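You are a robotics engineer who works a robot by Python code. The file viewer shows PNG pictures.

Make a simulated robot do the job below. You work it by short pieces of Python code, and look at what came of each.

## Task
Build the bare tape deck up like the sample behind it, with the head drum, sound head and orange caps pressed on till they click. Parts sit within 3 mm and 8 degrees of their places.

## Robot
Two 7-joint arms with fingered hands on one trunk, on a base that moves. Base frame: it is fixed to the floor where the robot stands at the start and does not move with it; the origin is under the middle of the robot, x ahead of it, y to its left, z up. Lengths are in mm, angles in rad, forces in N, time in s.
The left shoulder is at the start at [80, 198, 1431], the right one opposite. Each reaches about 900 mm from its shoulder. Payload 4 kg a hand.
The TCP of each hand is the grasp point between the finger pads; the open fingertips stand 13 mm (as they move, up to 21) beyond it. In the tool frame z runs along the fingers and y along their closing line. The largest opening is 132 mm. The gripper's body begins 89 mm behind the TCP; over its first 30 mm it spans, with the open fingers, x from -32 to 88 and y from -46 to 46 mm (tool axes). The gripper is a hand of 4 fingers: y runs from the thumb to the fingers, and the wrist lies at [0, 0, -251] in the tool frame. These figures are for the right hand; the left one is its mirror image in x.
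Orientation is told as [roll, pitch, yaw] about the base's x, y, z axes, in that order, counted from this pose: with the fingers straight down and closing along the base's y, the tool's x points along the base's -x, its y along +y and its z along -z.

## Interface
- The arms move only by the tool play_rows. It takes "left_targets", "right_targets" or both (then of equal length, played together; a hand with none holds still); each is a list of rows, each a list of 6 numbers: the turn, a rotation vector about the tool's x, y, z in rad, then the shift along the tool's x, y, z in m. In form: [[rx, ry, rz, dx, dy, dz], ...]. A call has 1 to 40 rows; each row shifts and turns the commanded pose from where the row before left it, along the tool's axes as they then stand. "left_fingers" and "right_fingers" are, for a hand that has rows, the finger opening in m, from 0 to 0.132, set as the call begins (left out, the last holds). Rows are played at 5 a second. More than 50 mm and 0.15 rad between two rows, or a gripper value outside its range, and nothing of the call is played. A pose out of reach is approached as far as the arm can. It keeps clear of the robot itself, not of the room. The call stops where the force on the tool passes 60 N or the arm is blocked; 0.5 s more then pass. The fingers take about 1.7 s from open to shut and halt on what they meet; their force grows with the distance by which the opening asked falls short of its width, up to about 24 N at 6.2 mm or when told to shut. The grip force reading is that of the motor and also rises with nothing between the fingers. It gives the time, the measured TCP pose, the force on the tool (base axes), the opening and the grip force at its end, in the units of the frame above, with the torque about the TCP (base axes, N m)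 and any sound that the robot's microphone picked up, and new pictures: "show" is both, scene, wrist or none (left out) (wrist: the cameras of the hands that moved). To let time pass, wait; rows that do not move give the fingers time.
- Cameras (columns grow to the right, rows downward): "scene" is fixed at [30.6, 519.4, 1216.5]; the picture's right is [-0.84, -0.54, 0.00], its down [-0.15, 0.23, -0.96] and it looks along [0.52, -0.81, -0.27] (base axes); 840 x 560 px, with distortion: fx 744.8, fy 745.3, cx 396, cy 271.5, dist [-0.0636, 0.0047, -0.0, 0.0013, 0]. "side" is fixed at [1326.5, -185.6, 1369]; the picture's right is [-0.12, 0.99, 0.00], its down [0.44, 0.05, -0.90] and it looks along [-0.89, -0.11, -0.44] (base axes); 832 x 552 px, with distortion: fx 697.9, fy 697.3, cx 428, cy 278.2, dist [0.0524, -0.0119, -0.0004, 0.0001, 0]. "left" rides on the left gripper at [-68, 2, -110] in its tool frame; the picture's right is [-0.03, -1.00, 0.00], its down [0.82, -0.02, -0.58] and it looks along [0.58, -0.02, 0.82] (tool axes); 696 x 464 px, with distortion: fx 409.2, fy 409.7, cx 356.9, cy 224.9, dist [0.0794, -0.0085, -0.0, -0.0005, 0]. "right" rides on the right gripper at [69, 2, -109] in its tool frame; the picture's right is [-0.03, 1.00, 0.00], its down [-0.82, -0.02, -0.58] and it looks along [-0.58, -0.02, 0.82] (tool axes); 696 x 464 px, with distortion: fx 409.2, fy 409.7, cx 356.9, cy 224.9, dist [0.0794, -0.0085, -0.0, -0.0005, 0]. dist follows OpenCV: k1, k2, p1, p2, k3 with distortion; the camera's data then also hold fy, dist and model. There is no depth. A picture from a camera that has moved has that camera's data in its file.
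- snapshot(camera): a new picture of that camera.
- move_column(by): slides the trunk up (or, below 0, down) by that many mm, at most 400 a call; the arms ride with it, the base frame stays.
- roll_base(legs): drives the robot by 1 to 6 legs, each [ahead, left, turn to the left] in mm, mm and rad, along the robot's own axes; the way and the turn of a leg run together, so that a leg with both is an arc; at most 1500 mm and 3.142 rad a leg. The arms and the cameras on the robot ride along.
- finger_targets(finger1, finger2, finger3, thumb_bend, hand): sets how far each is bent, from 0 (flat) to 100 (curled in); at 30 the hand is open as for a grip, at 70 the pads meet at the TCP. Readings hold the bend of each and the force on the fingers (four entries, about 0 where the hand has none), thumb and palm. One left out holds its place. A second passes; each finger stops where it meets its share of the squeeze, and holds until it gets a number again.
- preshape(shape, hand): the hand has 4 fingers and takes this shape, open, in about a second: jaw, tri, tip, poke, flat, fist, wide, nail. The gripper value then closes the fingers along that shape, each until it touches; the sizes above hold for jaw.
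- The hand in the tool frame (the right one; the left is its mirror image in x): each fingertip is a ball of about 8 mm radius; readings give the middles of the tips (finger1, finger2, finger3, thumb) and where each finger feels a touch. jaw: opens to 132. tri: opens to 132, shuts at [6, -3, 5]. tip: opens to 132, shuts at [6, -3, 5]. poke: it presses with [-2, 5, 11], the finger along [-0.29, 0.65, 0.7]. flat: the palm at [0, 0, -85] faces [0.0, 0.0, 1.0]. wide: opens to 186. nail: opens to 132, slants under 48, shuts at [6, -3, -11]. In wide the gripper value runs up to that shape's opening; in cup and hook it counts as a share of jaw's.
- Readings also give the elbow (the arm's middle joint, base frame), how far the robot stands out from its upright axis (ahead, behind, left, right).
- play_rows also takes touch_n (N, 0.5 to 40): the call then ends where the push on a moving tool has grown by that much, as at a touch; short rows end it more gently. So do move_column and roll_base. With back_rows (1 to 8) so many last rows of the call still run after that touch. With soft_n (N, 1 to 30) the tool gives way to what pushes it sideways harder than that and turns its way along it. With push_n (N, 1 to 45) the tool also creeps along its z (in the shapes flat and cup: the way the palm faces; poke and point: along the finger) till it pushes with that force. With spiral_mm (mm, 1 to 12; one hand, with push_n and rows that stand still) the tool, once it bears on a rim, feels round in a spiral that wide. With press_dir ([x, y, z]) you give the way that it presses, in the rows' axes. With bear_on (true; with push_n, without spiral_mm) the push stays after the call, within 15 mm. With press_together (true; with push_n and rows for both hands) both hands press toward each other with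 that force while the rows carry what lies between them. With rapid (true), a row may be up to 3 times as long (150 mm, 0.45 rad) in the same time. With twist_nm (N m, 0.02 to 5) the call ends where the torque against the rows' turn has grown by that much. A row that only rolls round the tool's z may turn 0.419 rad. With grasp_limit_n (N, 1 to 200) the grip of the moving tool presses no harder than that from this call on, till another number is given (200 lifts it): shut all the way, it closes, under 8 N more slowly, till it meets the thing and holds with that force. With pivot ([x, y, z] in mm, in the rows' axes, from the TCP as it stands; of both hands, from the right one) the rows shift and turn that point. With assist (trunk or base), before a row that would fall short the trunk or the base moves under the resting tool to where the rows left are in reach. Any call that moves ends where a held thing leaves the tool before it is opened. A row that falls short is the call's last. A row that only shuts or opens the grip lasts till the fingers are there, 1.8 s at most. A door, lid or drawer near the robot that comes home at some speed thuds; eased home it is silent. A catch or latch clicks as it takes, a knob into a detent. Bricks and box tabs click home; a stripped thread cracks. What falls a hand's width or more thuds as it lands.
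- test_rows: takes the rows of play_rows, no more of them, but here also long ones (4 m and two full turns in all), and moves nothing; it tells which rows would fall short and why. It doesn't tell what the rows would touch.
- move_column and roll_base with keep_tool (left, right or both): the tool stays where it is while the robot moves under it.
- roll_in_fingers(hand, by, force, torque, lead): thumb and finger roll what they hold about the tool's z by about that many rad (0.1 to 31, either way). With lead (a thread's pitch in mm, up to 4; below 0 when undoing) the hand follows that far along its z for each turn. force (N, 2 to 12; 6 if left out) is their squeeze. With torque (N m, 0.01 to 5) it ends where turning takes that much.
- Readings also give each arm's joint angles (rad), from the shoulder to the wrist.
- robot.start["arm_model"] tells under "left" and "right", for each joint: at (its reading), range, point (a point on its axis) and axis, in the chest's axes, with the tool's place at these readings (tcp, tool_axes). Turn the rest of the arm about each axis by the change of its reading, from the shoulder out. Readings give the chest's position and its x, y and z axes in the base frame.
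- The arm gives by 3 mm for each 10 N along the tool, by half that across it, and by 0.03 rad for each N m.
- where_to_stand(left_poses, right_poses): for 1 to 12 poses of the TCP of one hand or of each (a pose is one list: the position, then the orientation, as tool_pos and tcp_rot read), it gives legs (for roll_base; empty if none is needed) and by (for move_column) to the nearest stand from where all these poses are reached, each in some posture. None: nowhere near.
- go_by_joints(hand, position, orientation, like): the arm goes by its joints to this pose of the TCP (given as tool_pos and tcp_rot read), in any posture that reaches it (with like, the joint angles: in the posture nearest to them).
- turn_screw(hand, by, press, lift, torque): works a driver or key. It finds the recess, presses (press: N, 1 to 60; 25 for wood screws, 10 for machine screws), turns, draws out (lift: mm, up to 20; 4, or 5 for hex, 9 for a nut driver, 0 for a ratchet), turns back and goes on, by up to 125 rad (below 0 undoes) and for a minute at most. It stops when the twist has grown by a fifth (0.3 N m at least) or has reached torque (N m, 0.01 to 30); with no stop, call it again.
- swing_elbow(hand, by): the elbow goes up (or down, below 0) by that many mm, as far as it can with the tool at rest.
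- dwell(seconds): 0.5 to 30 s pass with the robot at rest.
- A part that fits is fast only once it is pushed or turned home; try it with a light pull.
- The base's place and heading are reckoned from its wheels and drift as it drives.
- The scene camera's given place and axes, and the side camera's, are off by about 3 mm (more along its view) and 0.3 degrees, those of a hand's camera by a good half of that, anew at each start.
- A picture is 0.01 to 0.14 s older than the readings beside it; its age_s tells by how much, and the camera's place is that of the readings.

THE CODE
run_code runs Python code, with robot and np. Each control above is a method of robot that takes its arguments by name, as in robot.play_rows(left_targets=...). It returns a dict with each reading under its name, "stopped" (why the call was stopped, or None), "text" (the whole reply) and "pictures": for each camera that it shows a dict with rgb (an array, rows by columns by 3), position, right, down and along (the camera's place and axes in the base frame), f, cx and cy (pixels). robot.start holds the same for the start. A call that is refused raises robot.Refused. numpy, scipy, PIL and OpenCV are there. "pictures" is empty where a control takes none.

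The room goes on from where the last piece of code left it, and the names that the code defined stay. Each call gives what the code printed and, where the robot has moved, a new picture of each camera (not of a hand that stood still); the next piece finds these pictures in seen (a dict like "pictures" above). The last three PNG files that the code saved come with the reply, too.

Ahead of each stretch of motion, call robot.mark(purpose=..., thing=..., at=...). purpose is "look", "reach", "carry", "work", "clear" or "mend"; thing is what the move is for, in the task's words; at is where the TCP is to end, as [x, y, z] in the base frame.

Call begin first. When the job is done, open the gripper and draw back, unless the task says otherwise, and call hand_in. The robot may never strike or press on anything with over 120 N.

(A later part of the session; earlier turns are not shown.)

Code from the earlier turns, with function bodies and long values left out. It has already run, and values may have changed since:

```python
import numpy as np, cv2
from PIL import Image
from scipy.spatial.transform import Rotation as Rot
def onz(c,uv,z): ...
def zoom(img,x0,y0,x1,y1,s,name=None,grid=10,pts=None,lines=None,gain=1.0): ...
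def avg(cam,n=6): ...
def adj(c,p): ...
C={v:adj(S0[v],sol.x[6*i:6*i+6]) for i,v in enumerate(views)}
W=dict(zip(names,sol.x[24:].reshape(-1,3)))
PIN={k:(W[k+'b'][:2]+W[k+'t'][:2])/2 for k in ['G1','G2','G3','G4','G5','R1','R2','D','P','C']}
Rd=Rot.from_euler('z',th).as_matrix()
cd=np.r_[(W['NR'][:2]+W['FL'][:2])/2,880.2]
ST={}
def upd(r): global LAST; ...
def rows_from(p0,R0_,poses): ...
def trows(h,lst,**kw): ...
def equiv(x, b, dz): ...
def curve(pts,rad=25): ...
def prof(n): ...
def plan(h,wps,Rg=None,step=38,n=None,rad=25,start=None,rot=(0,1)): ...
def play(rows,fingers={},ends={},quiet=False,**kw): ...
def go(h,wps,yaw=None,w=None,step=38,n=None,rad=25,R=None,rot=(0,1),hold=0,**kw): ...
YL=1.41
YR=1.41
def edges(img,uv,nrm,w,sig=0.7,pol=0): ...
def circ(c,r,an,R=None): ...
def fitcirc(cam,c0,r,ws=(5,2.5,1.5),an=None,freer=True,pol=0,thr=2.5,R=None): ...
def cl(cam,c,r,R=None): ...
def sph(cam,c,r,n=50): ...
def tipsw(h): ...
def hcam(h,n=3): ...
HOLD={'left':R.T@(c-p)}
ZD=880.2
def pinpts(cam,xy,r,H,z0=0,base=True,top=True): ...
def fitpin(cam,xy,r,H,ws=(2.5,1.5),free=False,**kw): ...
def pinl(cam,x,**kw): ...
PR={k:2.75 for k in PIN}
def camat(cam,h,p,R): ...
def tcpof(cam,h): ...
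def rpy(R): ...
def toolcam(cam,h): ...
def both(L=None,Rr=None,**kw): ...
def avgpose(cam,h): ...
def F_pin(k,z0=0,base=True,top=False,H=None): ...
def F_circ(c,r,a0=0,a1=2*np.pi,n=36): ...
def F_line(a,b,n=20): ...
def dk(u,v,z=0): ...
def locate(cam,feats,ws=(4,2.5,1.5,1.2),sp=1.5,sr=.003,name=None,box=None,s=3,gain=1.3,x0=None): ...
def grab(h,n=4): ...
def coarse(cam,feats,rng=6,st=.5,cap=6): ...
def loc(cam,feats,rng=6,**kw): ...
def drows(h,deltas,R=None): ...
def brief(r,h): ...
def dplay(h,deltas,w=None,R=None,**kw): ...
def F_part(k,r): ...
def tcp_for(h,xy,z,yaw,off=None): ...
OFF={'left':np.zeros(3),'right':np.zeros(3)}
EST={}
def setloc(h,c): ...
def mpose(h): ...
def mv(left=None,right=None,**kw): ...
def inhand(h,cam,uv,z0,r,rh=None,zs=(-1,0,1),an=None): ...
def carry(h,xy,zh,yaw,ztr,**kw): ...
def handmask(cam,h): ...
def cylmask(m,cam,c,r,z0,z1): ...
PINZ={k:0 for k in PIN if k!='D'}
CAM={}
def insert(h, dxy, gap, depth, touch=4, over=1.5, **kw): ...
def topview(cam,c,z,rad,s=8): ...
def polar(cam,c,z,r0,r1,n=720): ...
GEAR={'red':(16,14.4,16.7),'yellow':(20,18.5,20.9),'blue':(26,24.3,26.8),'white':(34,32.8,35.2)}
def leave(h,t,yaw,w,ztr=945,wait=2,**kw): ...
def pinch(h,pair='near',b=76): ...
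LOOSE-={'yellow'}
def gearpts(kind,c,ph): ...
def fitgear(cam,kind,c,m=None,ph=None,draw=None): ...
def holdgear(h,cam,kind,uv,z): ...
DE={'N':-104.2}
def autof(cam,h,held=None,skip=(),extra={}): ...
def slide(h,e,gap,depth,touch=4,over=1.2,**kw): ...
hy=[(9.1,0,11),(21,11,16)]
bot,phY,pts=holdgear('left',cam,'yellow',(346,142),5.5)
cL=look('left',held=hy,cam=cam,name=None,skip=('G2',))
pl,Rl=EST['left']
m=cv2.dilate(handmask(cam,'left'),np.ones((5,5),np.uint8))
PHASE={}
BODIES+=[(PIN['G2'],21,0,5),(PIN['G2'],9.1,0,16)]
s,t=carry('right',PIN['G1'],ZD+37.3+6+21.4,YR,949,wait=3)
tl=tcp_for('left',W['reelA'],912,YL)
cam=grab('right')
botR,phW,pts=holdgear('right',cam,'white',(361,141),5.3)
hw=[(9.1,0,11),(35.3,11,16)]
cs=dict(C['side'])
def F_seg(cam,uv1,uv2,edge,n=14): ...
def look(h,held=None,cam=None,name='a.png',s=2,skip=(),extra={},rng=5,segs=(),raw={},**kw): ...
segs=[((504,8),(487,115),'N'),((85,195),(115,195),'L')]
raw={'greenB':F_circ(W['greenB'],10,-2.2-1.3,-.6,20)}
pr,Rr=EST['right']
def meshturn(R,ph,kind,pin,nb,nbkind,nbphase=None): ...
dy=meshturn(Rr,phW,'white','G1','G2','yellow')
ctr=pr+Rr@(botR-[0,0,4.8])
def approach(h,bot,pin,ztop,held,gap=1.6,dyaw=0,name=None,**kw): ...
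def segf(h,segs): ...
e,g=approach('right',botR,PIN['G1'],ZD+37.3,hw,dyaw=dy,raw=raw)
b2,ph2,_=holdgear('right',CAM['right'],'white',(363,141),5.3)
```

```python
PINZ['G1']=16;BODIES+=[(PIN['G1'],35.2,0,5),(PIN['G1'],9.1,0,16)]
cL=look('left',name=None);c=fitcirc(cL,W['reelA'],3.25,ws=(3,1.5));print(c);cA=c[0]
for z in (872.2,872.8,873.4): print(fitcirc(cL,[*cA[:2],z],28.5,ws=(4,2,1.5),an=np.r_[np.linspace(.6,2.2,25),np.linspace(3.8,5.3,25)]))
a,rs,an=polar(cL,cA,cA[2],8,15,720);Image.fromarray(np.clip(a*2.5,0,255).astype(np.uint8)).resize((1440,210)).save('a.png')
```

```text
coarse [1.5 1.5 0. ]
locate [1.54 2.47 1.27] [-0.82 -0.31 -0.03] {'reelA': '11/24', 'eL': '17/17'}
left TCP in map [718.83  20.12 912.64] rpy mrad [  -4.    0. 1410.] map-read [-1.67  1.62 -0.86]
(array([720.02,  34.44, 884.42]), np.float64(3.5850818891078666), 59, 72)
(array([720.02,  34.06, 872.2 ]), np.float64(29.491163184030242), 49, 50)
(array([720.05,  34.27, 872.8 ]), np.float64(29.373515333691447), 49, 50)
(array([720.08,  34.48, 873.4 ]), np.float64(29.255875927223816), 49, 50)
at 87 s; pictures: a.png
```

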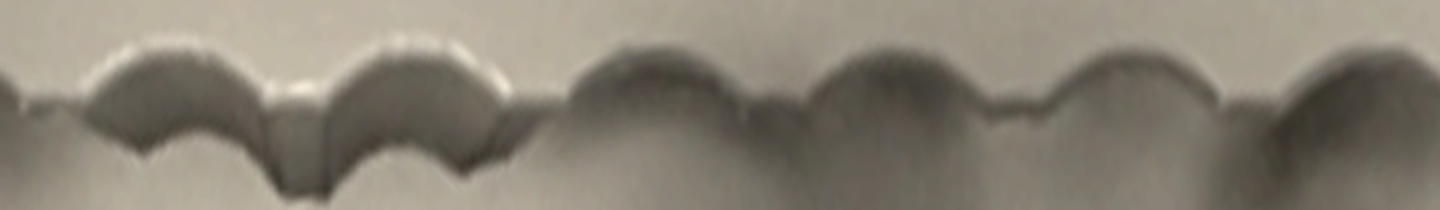

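```python
def pinch(h,tb,pair='near',b=76):
    kw=dict(finger1=b,thumb_bend=tb) if pair=='near' else dict(finger2=b,finger3=tb)
    r=upd(robot.finger_targets(hand=h,**kw));print(h,end=' ');brief(r,h);print('   tips',ST[h+'_fingertips'],ST[h+'_bend']);return r
tl=tcp_for('left',cA,888.8,1.287);tr=tcp_for('right',W['blue'],910,YR)
robot.mark(purpose='clear',thing='white reel gear',at=tr.round().tolist())
r=mv(left=dict(wps=[tl+[0,0,12],tl],yaw=1.287,step=8,rad=8,rot=(0,.6),wait=6),right=leave('right',tr,YR,30,ztr=942),grasp_limit_n=16)
cam=grab('left');tc=toolcam(cam,'left');c=fitcirc(tc,[-18,0,4.4],3.4,ws=(8,4,2));print('reel in tool',c)
if abs(c[0][0]+18)<2 and abs(c[0][1])<3 and ST['left_contact_force'][2]<3:
    robot.mark(purpose='reach',thing='black reel table',at=tl.round().tolist());r=pinch('left',67.5)
```

```text
left t 91.2 stopped: None tool_pos=[716.8, 15.3, 889.8] contact_force=[-0.1, 0.0, 3.2] ft_torque=[0.01, 0.05, -0.02] width=34.3 grasp_force=0.0 finger forces=[2.9, 0.0, 0.0, 0.0, 0.0, 0.0]
  >> left_touch [[-17.1, 24.1, 13.4], None, None, None]
   tips [[-19.1, 24.5, 5.2], [17.7, 24.5, 5.2], [18.1, -25.1, 5.3], [-18.4, -24.5, 4.6]] read+off-aim [ 0.14 -0.24  0.14] j [ 0.33  0.55  0.02  1.18  2.38  2.17 -1.09]
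right t 91.2 stopped: None tool_pos=[427.4, -367.7, 909.2] contact_force=[0.3, -0.2, 0.2] ft_torque=[0.03, 0.0, 0.01] width=30.4 grasp_force=0.0 finger forces=[0.0, 0.1, 0.0, 0.0, 0.0, 0.1]
   tips [[18.3, 23.1, 4.9], [-17.5, 21.4, 4.7], [-18.2, -22.0, 4.9], [18.8, -23.5, 5.9]] read+off-aim [-0.25 -0.35 -0.48] j [-0.35 -0.37  0.74  1.55  2.17  2.48 -0.73]
reel in tool (array([-18.45,  -0.06,   4.4 ]), np.float64(3.4606314028548746), 43, 72)
at 91 s; pictures: scene, right, left, side
```

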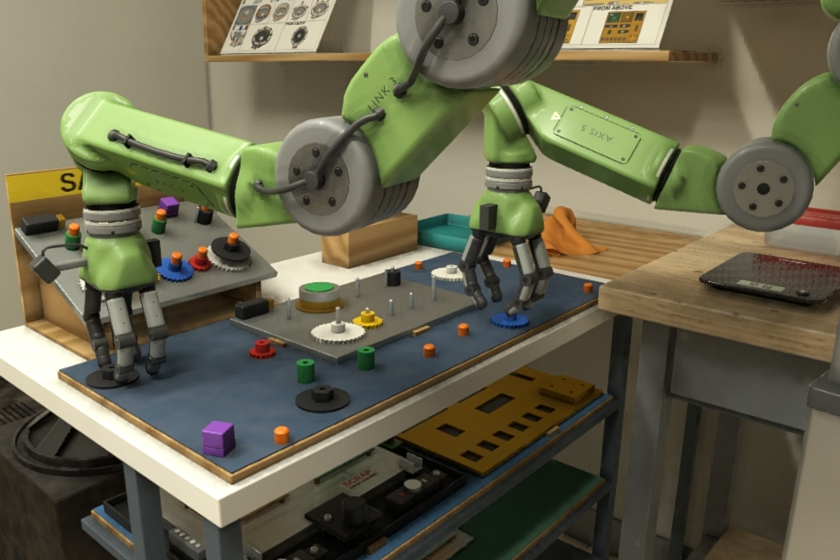

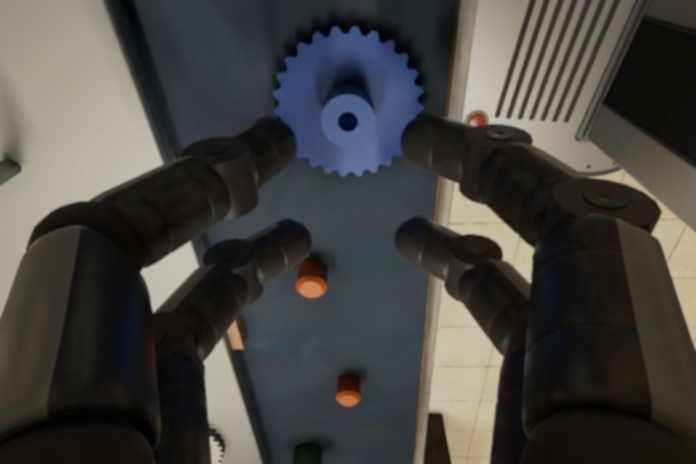

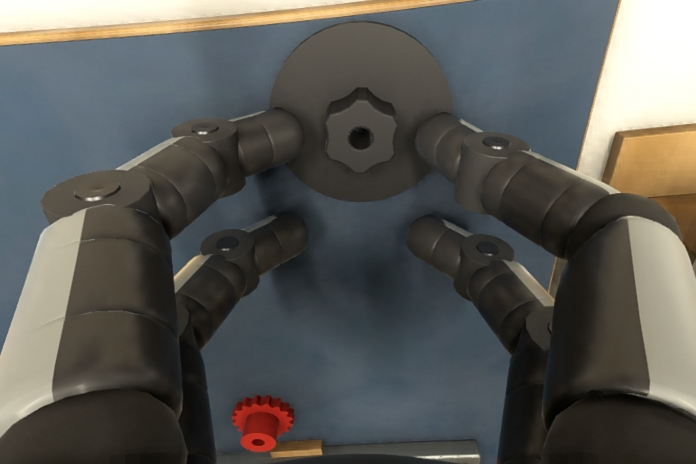

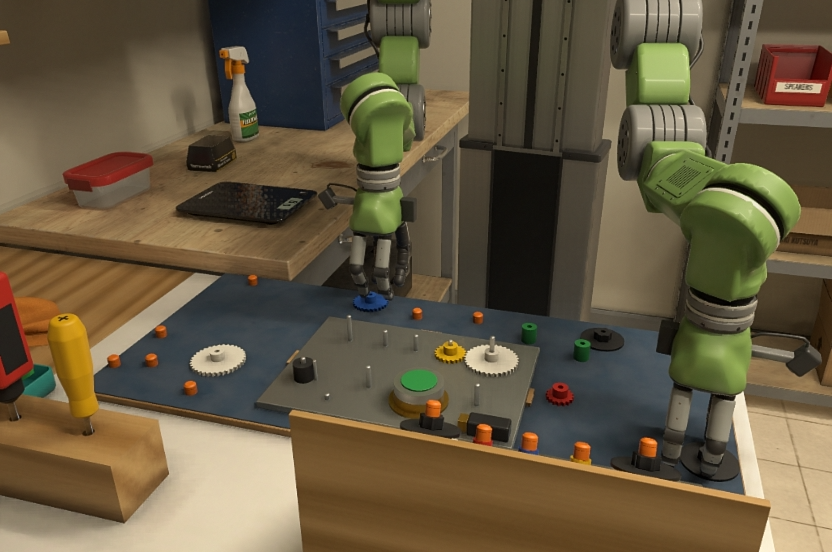

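```python
cR=look('right',name=None);c=fitcirc(cR,W['blue'],3.1,ws=(3,1.5));print(c,fitcirc(cR,c[0],9.05,ws=(2,1.5)));tr=tcp_for('right',c[0],891.2,YR)
robot.mark(purpose='reach',thing='blue gear and black reel table',at=tr.round().tolist())
r=mv(left=dict(wps=[mpose('left')[0]+[0,0,.9]]),right=dict(wps=[tr+[0,0,9],tr],yaw=YR,step=7,rad=6),grasp_limit_n=16)
r=pinch('left',67.5)
cam=grab('right');tc=toolcam(cam,'right');c=fitcirc(tc,[18,0,5],3.1,ws=(8,4,2));print('blue in tool',c)
if abs(c[0][0]-18)<2 and abs(c[0][1])<3 and ST['right_contact_force'][2]<2.5: r=pinch('right',68)
```

```text
coarse [-0.5  0.   0. ]
locate [-0.57 -0.05 -0.45] [ 0.37 -0.32 -1.24] {'G5': '15/17', 'blue': '18/24', 'eN': '8/12'}
right TCP in map [ 423.06 -368.5   909.51] rpy mrad [  -1.    1. 1405.] map-read [-4.34 -0.8   0.31]
(array([ 420.85, -386.87,  886.25]), np.float64(3.194803413820888), 72, 72) (array([ 420.83, -386.92,  886.25]), np.float64(9.081730233739698), 59, 72)
left t 92.3 stopped: None tool_pos=[716.5, 14.4, 889.1] contact_force=[0.1, -0.3, 0.4] ft_torque=[0.0, 0.0, 0.01] width=34.1 grasp_force=0.0 finger forces=[0.3, 0.0, 0.0, 0.0, 0.1, 0.1]
   tips [[-17.2, 24.1, 5.4], [17.7, 24.5, 5.2], [18.1, -25.1, 5.3], [-18.4, -24.5, 4.6]] read+off-aim [-0.16 -1.14 -1.46] j [ 0.33  0.55  0.02  1.18  2.38  2.17 -1.09]
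right t 92.3 stopped: None tool_pos=[427.9, -367.3, 891.1] contact_force=[-0.3, -0.3, 2.0] ft_torque=[-0.06, 0.05, -0.03] width=30.5 grasp_force=0.1 finger forces=[2.1, 0.0, 0.0, 0.0, 0.1, 0.0]
  >> right_touch [[19.0, 22.6, 14.4], None, None, None]
   tips [[18.3, 23.1, 4.9], [-17.5, 21.4, 4.7], [-18.2, -22.0, 4.9], [18.8, -23.5, 5.9]] read+off-aim [-0.17  1.    0.21] j [-0.35 -0.34  0.67  1.56  2.24  2.39 -0.67]
left t 93.5 stopped: None tool_pos=[716.6, 14.5, 889.1] contact_force=[0.5, 0.3, 0.8] ft_torque=[0.01, 0.0, -0.01] width=17.2 grasp_force=6.4 finger forces=[5.9, 0.0, 0.0, 0.1, 6.7, 0.0]
  >> left_mean force [0.29, -0.15, 0.84]
  >> left_touch [[-16.9, 15.8, 3.4], None, None, [-21.3, -4.9, 5.4]]
   tips [[-18.5, 22.3, 3.7], [17.7, 24.5, 5.2], [18.1, -25.1, 5.3], [-18.5, -9.9, 5.5]] [62.0, 60.0, 60.0, 68.0]
blue in tool (array([19.24,  0.2 ,  5.  ]), np.float64(3.190167523332351), 72, 72)
right t 94.8 stopped: None tool_pos=[428.0, -367.6, 891.2] contact_force=[0.7, -0.4, 3.2] ft_torque=[-0.05, 0.11, 0.01] width=13.7 grasp_force=5.4 finger forces=[7.4, 0.0, 0.0, 0.0, 3.7, 0.0]
  >> right_mean force [0.89, -0.18, 2.62]
  >> right_touch [[19.0, 14.6, 9.8], None, None, [18.3, -3.8, 3.9]]
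   tips [[18.1, 18.8, 4.6], [-17.5, 21.4, 4.7], [-18.2, -22.0, 4.9], [18.8, -9.9, 3.7]] [63.0, 61.0, 61.0, 67.0]
at 95 s; pictures: scene, right, left, side
```

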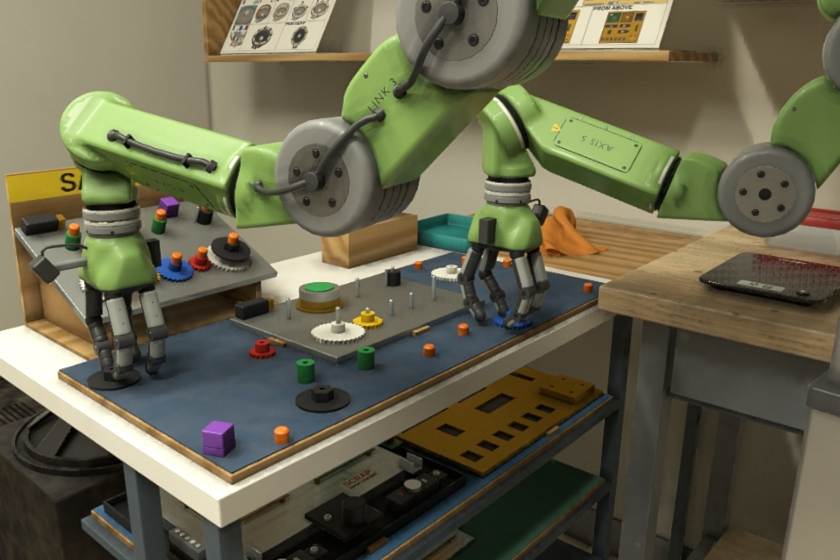

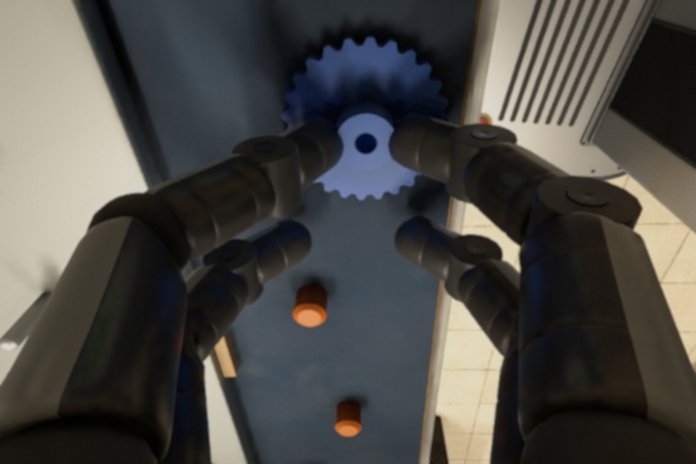

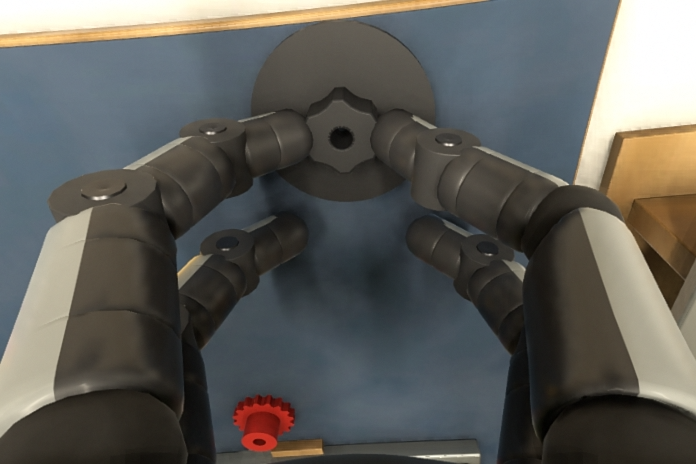

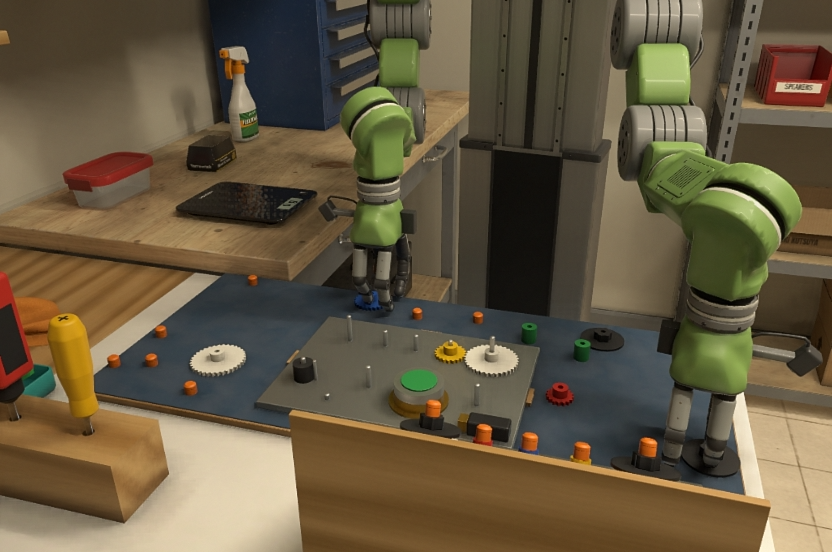

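```python
LOOSE-={'reelA','blue'}
def holdreel(h,cam,uv,z):
    tc=toolcam(cam,h);top=fitcirc(tc,onz(tc,uv,z),3.45,ws=(5,2.5,1.5),pol=1);print('hole',top)
    an=np.r_[np.pi+np.linspace(-1.15,1.15,36),np.linspace(-.55,.55,18)]
    o=[fitcirc(tc,np.r_[top[0][:2],z+11.1+dz],29.3,ws=(4,2,1.5),an=an) for dz in(-1,0,1)];print([(x[0].round(2).tolist(),round(x[1],2),x[2]) for x in o])
    HOLD[h]=top[0];c=o[1][0];bot=top[0]+(c-top[0])*14.2/11.1;print('bottom in tool',bot);return bot
bot=holdreel('left',grab('left'),(342,138),4.2)
s,t=carry('left',PIN['G1'],ZD+37.3+6+18.4,YL,944)
robot.mark(purpose='carry',thing='black reel table',at=t.round().tolist())
r=mv(left=s)
cam=grab('left');bot=holdreel('left',cam,(342,138),4.2)
hr=[(11.6,0,11),(29.4,11,14.2)]
cL=look('left',held=hr,cam=cam);pl,Rl=EST['left'];print('bottom',pl+Rl@bot,'pin',PIN['G1'])
```

```text
hole (array([-18.38,   5.62,   4.2 ]), np.float64(3.4189574684216844), 64, 72)
[([-19.01, 5.16, 14.3], np.float64(28.87), 43), ([-18.62, 5.18, 15.3], np.float64(29.11), 43), ([-18.23, 5.2, 16.3], np.float64(29.34), 43)]
bottom in tool [-18.69   5.06  18.4 ]
left t 98.2 stopped: None tool_pos=[576.9, -223.2, 941.3] contact_force=[0.0, 0.1, 0.4] ft_torque=[-0.01, 0.02, -0.02] width=17.2 grasp_force=5.5 finger forces=[5.3, 0.0, 0.0, 0.0, 6.0, 0.1]
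  >> left_touch [[-17.6, 17.6, 4.4], None, None, [-20.5, -4.8, 6.4]]
   tips [[-17.7, 21.9, 4.7], [17.7, 24.5, 5.2], [18.1, -25.1, 5.3], [-19.2, -10.0, 4.3]] read+off-aim [-0.48 -3.51 -1.46] j [-0.23  0.2   0.26  1.57  1.96  2.73 -0.83]
hole (array([-18.79,   5.77,   4.2 ]), np.float64(3.644181579578448), 51, 72)
[([-19.56, 5.12, 14.3], np.float64(28.41), 40), ([-19.18, 5.14, 15.3], np.float64(28.63), 40), ([-18.79, 5.16, 16.3], np.float64(28.85), 40)]
bottom in tool [-19.29   4.96  18.4 ]
coarse [-1.5 -1.5  0. ]
locate [-0.78 -1.23  1.31] [ 1.31  1.43 -1.9 ] {'G2': '4/8', 'G3': '38/47', 'G4': '33/47', 'G5': '50/69', 'R1': '31/57', 'eR': '15/21', 'eN': '6/15'}
left TCP in map [ 574.29 -221.8   940.31] rpy mrad [   2.   -3. 1406.] map-read [-2.61  1.4  -0.99]
bottom [ 572.55 -201.9   921.97] pin [ 573.1  -199.02]
at 98 s; pictures: scene, left, side, a.png
```

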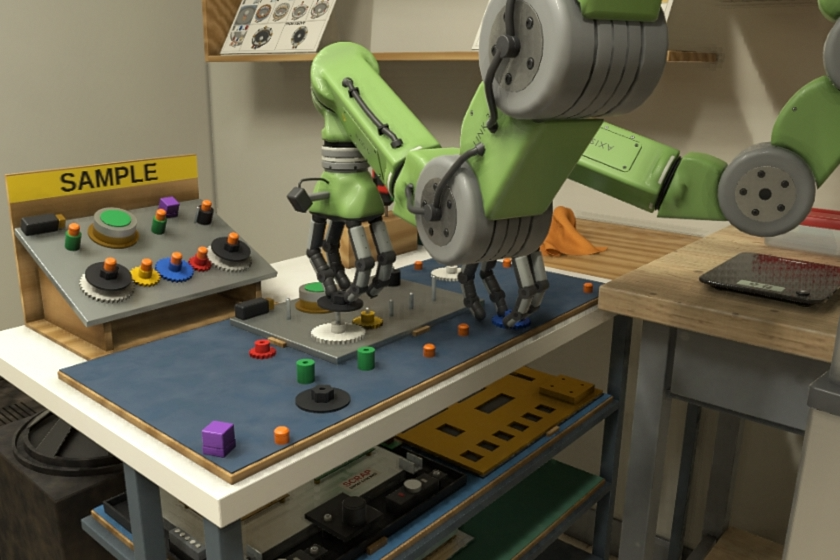

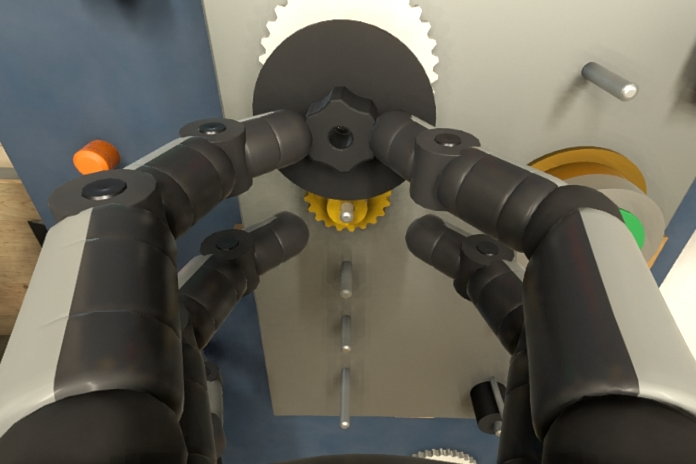

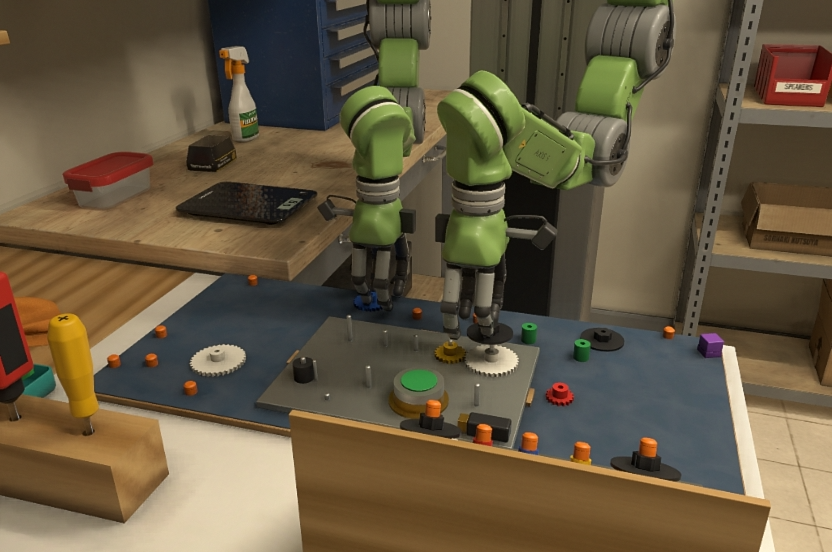

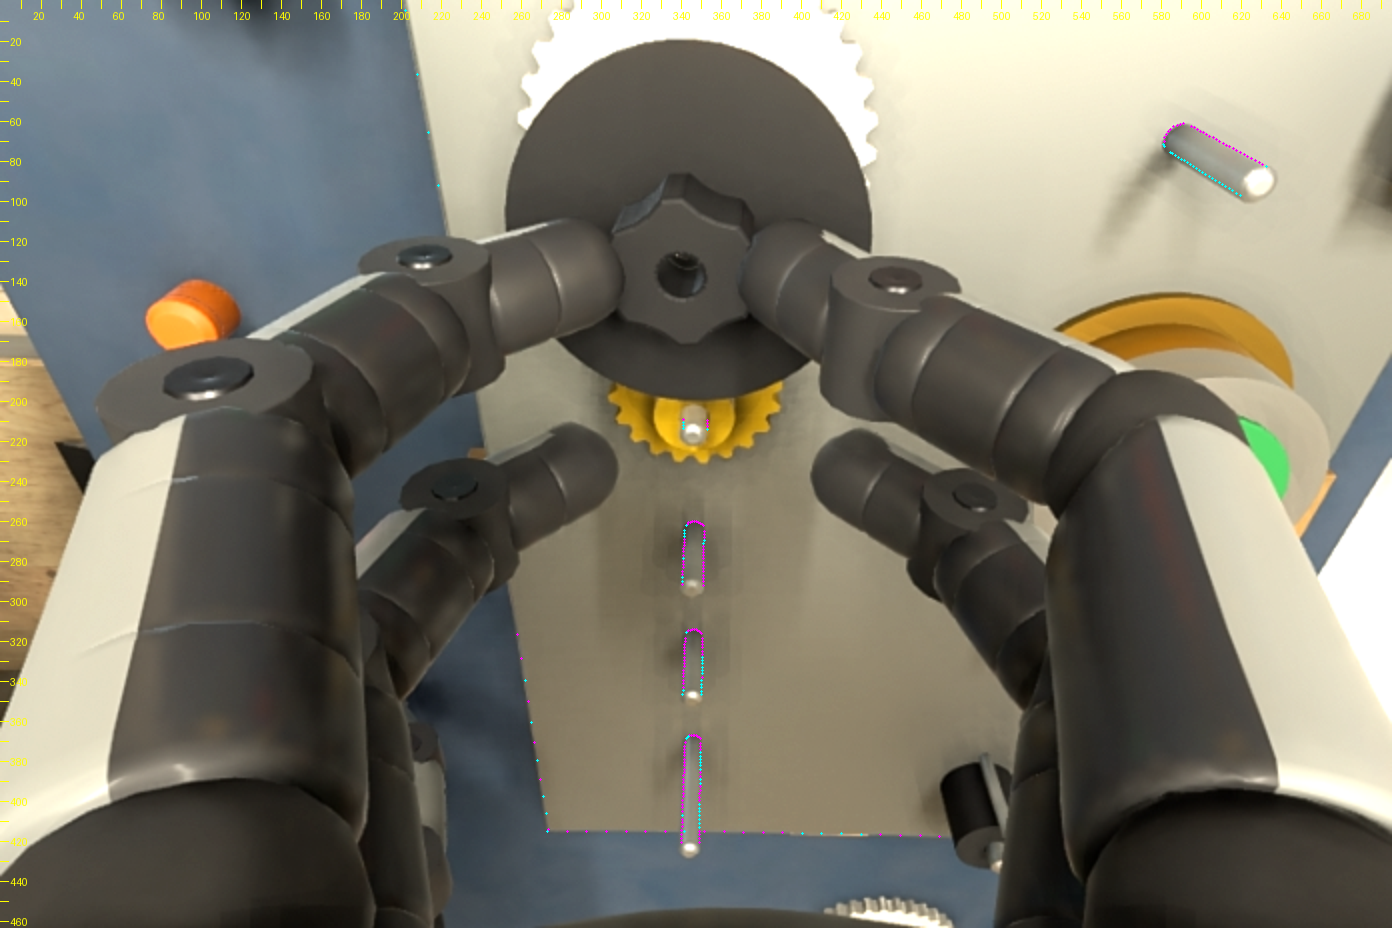

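```python
for k in PR:
    if k not in('D','C'):PR[k]=2.75
m=cv2.dilate(handmask(cam,'left'),np.ones((3,3),np.uint8));m[:203]=1;cylmask(m,cL,PIN['G2'],9.8,ZD+5,ZD+16)
c,PHASE['G2'],_=fitgear(cL,'yellow',[*PIN['G2'],ZD+4.8],m)
bot=np.array([-18.45,5.05,19.3]);HOLD['left']=np.array([-18.35,5.8,5.1])
robot.mark(purpose='carry',thing='black reel table',at=[578,-219,916])
e,g=approach('left',bot,PIN['G1'],ZD+37.3,hr,gap=1.8)
if np.linalg.norm(e)<1.5: r=slide('left',e*.7,g,21.25)
```

```text
yellow centre [ 564.82 -252.61] phase/pitch -0.15 (first -0.19, q 0.52) inl 35 / 35
left t 99.3 stopped: None tool_pos=[578.2, -219.1, 940.0] contact_force=[-0.9, 0.0, -0.5] ft_torque=[0.04, 0.0, 0.0] width=17.2 grasp_force=5.7 finger forces=[5.3, 0.0, 0.0, 0.1, 5.9, 0.0]
  >> left_touch [[-18.0, 16.9, 4.1], None, None, [-19.5, -5.4, 6.8]]
   tips [[-17.7, 21.9, 4.7], [17.7, 24.5, 5.2], [18.1, -25.1, 5.3], [-19.2, -10.0, 4.3]] read+off-aim [0.52 0.41 0.47] j [-0.22  0.2   0.26  1.57  1.97  2.72 -0.83]
coarse [0.  0.5 0. ]
locate [0.78 0.13 2.03] [ 0.91  2.31 -1.52] {'G2': '3/8', 'G3': '40/47', 'G4': '31/47', 'G5': '44/69', 'R1': '32/57', 'eR': '18/21', 'eN': '2/15'}
left TCP in map [ 576.05 -216.81  939.72] rpy mrad [   3.   -3. 1406.] map-read [-2.15  2.29 -0.28]
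left to correct [-0.95 -1.31] gap 3.0
at 99 s; pictures: scene, left, side
```

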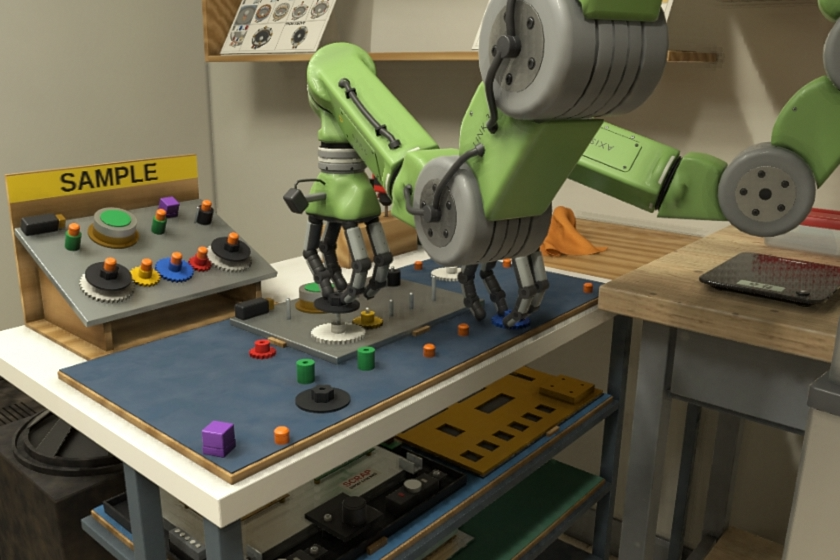

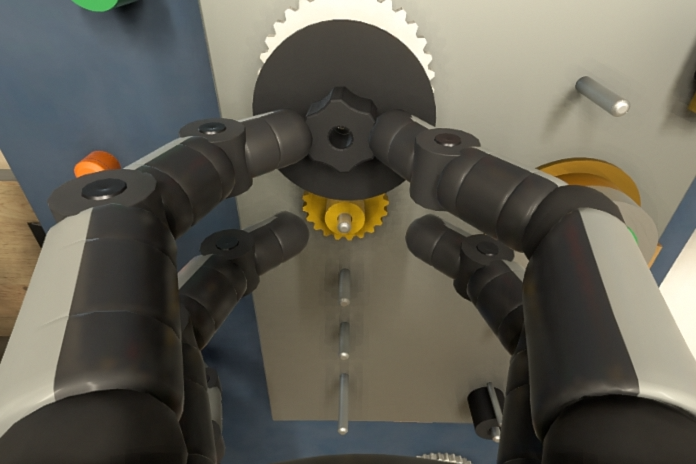

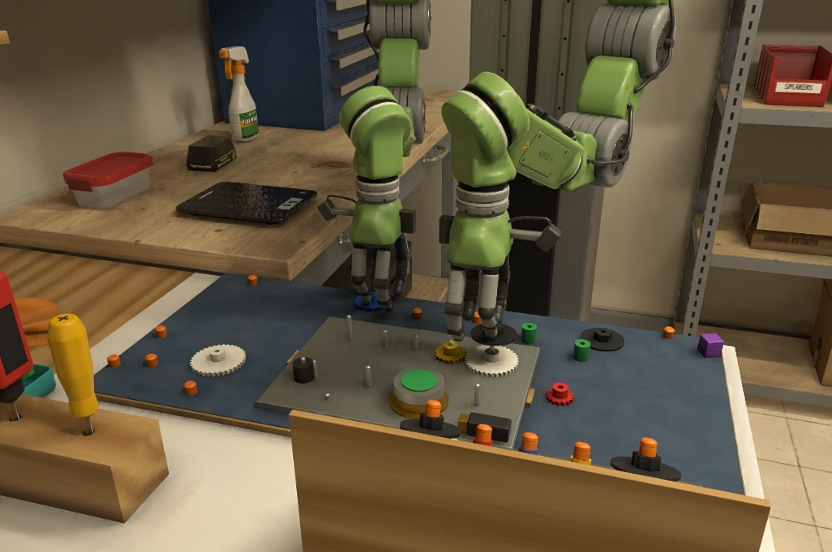

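```python
cL=CAM['left'];m=cv2.dilate(handmask(CAM['left'],'left'),np.ones((3,3),np.uint8));cylmask(m,toolcam(cL,'left'),HOLD['left'],30.5,16,19.3)
fitgear(cL,'white',[*PIN['G1'],ZD+4.8],m);print(PIN['G1'])
r=slide('left',e*.65,g,21.25)
```

```text
white centre [ 573.39 -199.55] phase/pitch 0.22 (first 0.14, q 0.60) inl 26 / 28
[ 573.1  -199.02]
t 101.6 stopped: None tool_pos=[579.2, -218.2, 915.2] contact_force=[0.4, -1.2, 2.8] ft_torque=[0.09, 0.03, -0.03] width=17.3 grasp_force=6.2 finger forces=[5.2, 0.0, 0.1, 0.1, 7.5, 0.1]
  >> left_touch [[-17.8, 15.5, 3.4], None, None, [-19.5, -6.2, 5.7]]
went down 24.8 of 24.2 rows 10
at 102 s; pictures: scene, left, side
```

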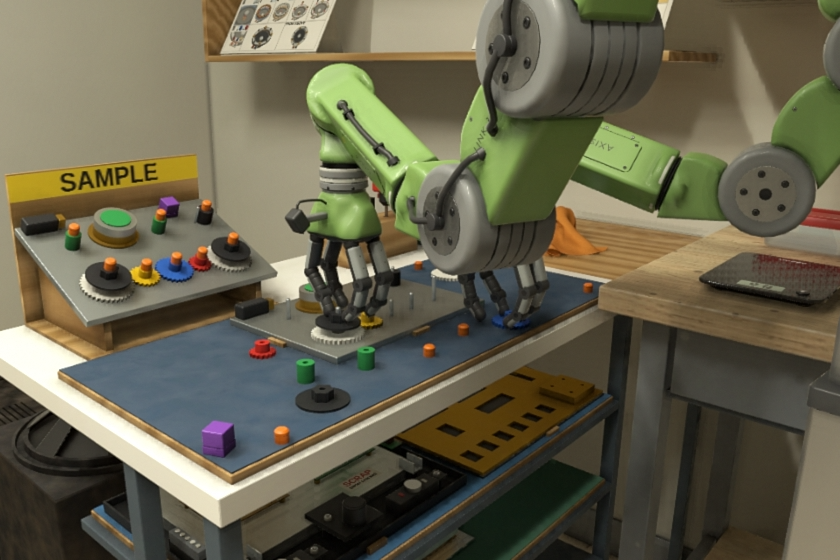

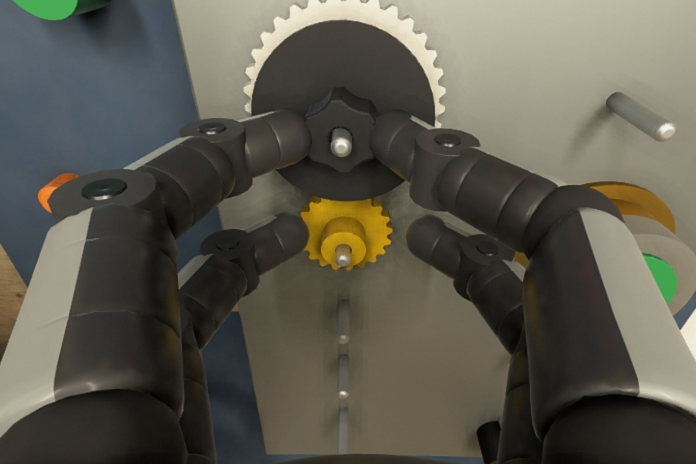

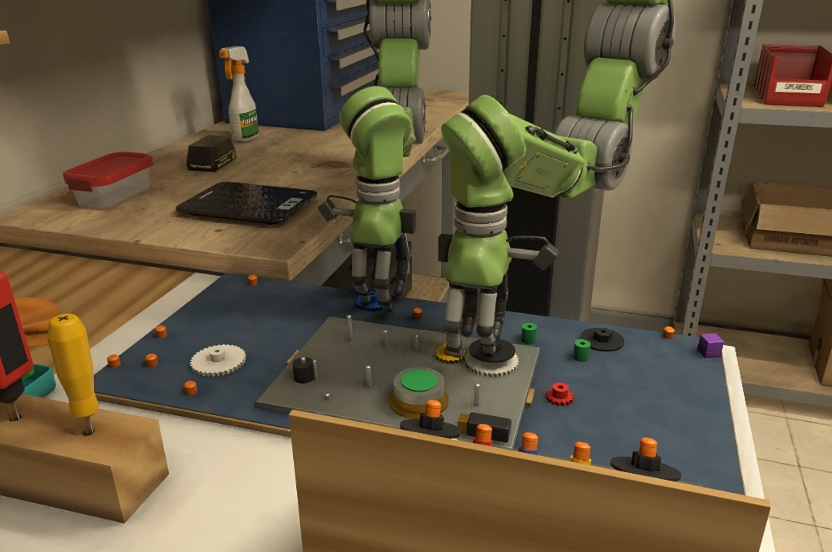

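```python
cam=grab('left');cL=look('left',held=hr,cam=cam,name=None);print('reel top z',(EST['left'][0]+EST['left'][1]@HOLD['left'])[2])
m=cv2.dilate(handmask(cam,'left'),np.ones((3,3),np.uint8));m[:205]=1;cylmask(m,cL,PIN['G2'],9.8,ZD+5,ZD+16)
c,PHASE['G2'],_=fitgear(cL,'yellow',[*PIN['G2'],ZD+4.8],m)
PINZ['G1']=30.3;BODIES+=[(PIN['G1'],29.3,16,19.2),(PIN['G1'],11.5,16,30.3)]
botR,phB,pts=holdgear('right',grab('right'),'blue',(366,143),5.0)
s,t=carry('right',PIN['G3'],ZD+23.2+6+21.3,YR,940,wait=5)
tl=tcp_for('left',W['red'],912,YL,off=[18,0])
robot.mark(purpose='carry',thing='blue gear',at=t.round().tolist())
r=mv(left=leave('left',tl,YL,30,ztr=941),right=s)
cam=grab('right');botR,phB,pts=holdgear('right',cam,'blue',(366,143),5.0)
hb=[(9.1,0,11),(26.9,11,16)]
cR=look('right',held=hb,cam=cam);pr,Rr=EST['right'];print('bottom',pr+Rr@botR,'pin',PIN['G3']);dy=meshturn(Rr,phB,'blue','G3','G2','yellow')
```

```text
coarse [-1.  -1.5  0. ]
locate [-1.39 -1.87  1.85] [ 1.22 -2.06  0.99] {'G2': '2/8', 'G3': '36/47', 'G4': '27/47', 'G5': '19/45', 'R1': '28/57', 'eN': '9/13'}
left TCP in map [ 575.36 -217.6   916.01] rpy mrad [  -3.   -4. 1409.] map-read [-3.84  0.6   0.81]
reel top z 910.964457755976
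yellow centre [ 564.54 -252.56] phase/pitch -0.16 (first -0.16, q 0.57) inl 45 / 45
hole (array([16.38,  4.21,  5.  ]), np.float64(3.1722491322582043), 52, 72)
hub r by z [(-1, np.float64(8.92)), (0, np.float64(9.0)), (1, np.float64(9.08))]
blue centre [16.27  4.3 ] phase/pitch -0.46 (first -0.46, q 0.58) inl 58 / 61
bottom in tool [16.22  4.34 21.05]
left t 105.3 stopped: None tool_pos=[634.3, -96.6, 909.6] contact_force=[0.5, 1.1, -0.3] ft_torque=[-0.02, 0.02, -0.01] width=30.6 grasp_force=0.1 finger forces=[0.0, 0.0, 0.0, 0.0, 0.0, 0.0]
   tips [[-18.7, 22.6, 5.7], [18.3, 22.2, 5.2], [18.3, -22.6, 4.6], [-17.8, -21.4, 4.8]] read+off-aim [ 1.14  1.39 -1.59] j [ 0.08  0.23  0.19  1.51  2.16  2.5  -0.95]
right t 105.3 stopped: None tool_pos=[567.3, -279.9, 931.0] contact_force=[0.5, 0.0, 0.0] ft_torque=[0.01, -0.04, 0.01] width=12.0 grasp_force=2.5 finger forces=[2.4, 0.0, 0.0, 0.0, 2.6, 0.0]
  >> right_touch [[16.4, 11.5, 6.9], None, None, [15.9, -3.9, 6.0]]
   tips [[17.8, 16.8, 7.1], [-17.5, 21.4, 4.7], [-18.2, -22.0, 4.9], [17.7, -9.6, 5.0]] read+off-aim [-1.32  2.25  0.61] j [-0.51  0.24  0.51  1.11  2.26  2.36 -0.49]
hole (array([19.22,  6.33,  5.  ]), np.float64(3.0432698817442594), 29, 72)
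hub r by z [(-1, np.float64(9.15)), (0, np.float64(9.24)), (1, np.float64(9.31))]
blue centre [19.38  6.8 ] phase/pitch 0.25 (first 0.28, q 0.18) inl 13 / 15
bottom in tool [19.45  7.   21.05]
coarse [ 0.  -1.5  0. ]
locate [ 0.65 -1.58 -0.4 ] [0.6  1.43 3.23] {'G1': '3/8', 'G2': '2/8', 'R2': '26/26', 'red': '20/24', 'greenA': '14/24', 'eL': '12/15', 'eN': '4/5'}
right TCP in map [ 563.33 -281.61  931.  ] rpy mrad [  -3.   -1. 1417.] map-read [-3.97 -1.71  0.  ]
bottom [ 553.49 -299.74  909.9 ] pin [ 557.51 -298.45]
mesh error in pitches 0.33 turn 0.081
at 105 s; pictures: scene, right, left, side, a.png
```

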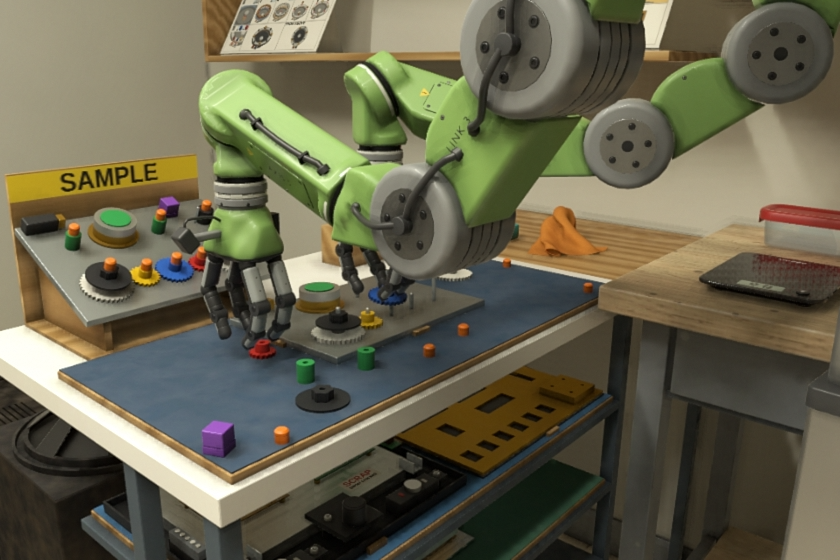

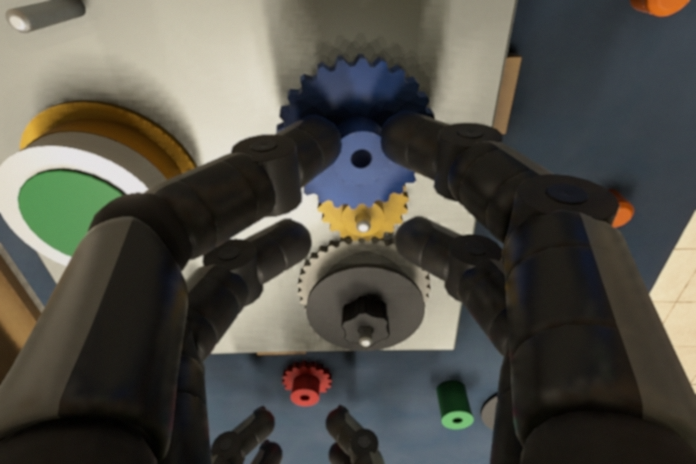

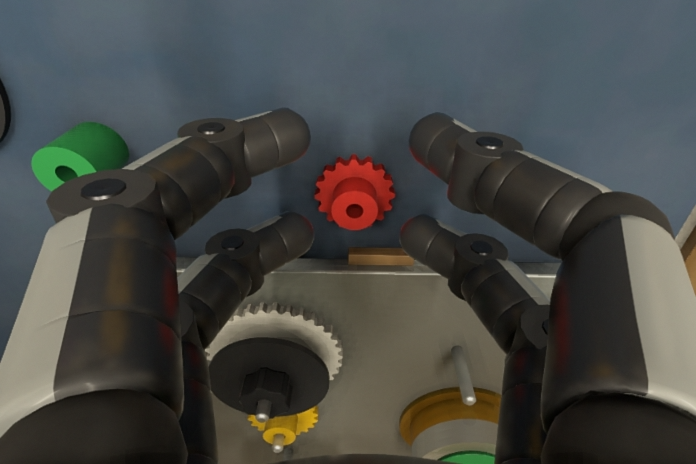

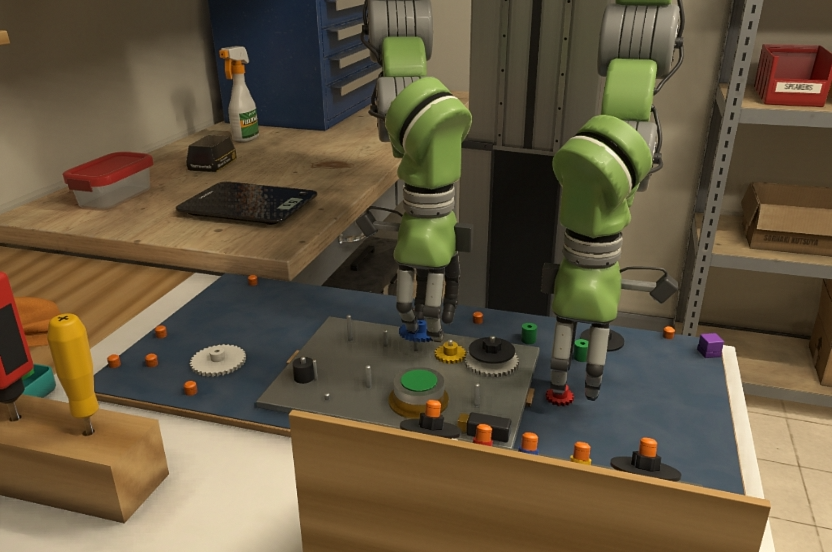

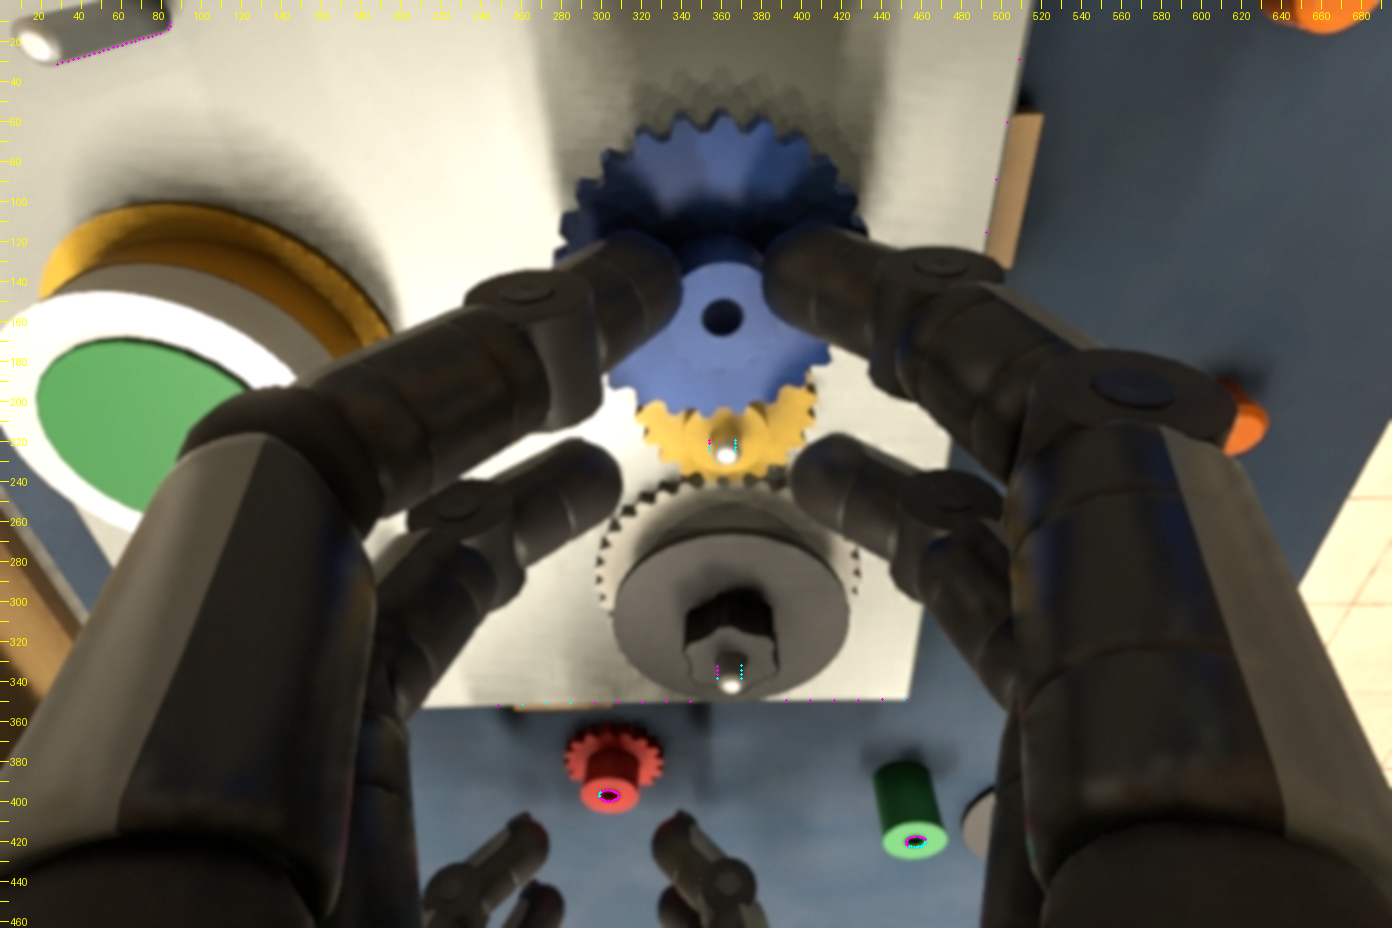

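```python
for z in (5,6,7):
    botR,phB,pts=holdgear('right',cam,'blue',(361,158),z);print(z,'bottom',pr+Rr@botR,'pin',PIN['G3']);dy=meshturn(Rr,phB,'blue','G3','G2','yellow')
zoom(cam['rgb'],270,40,450,240,5,'a.png',gain=2.2,pts=pts)
zoom(avg('side',3)['rgb'],385,305,460,365,12,'b.png',gain=1.6)
```

```text
hole (array([13.84,  3.41,  5.  ]), np.float64(3.0934839856688527), 72, 72)
hub r by z [(-1, np.float64(8.82)), (0, np.float64(8.9)), (1, np.float64(8.93))]
blue centre [13.46  2.96] phase/pitch 0.21 (first 0.21, q 0.11) inl 29 / 30
bottom in tool [13.3   2.77 21.05]
5 bottom [ 558.61 -294.31  909.92] pin [ 557.51 -298.45]
mesh error in pitches 0.30 turn 0.073
hole (array([13.35,  3.4 ,  6.  ]), np.float64(3.1207393269498893), 72, 72)
hub r by z [(-1, np.float64(8.9)), (0, np.float64(8.93)), (1, np.float64(9.03))]
blue centre [13.19  3.08] phase/pitch 0.19 (first 0.19, q 0.13) inl 26 / 31
bottom in tool [13.13  2.94 22.05]
6 bottom [ 558.48 -294.11  908.92] pin [ 557.51 -298.45]
mesh error in pitches 0.28 turn 0.067
hole (array([12.86,  3.4 ,  7.  ]), np.float64(3.1479947207174033), 72, 72)
hub r by z [(-1, np.float64(8.93)), (0, np.float64(9.03)), (1, np.float64(9.11))]
blue centre [12.83  3.12] phase/pitch 0.19 (first 0.17, q 0.13) inl 29 / 34
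bottom in tool [12.82  3.   23.05]
7 bottom [ 558.47 -293.79  907.92] pin [ 557.51 -298.45]
mesh error in pitches 0.27 turn 0.066
at 105 s; pictures: a.png, b.png
```

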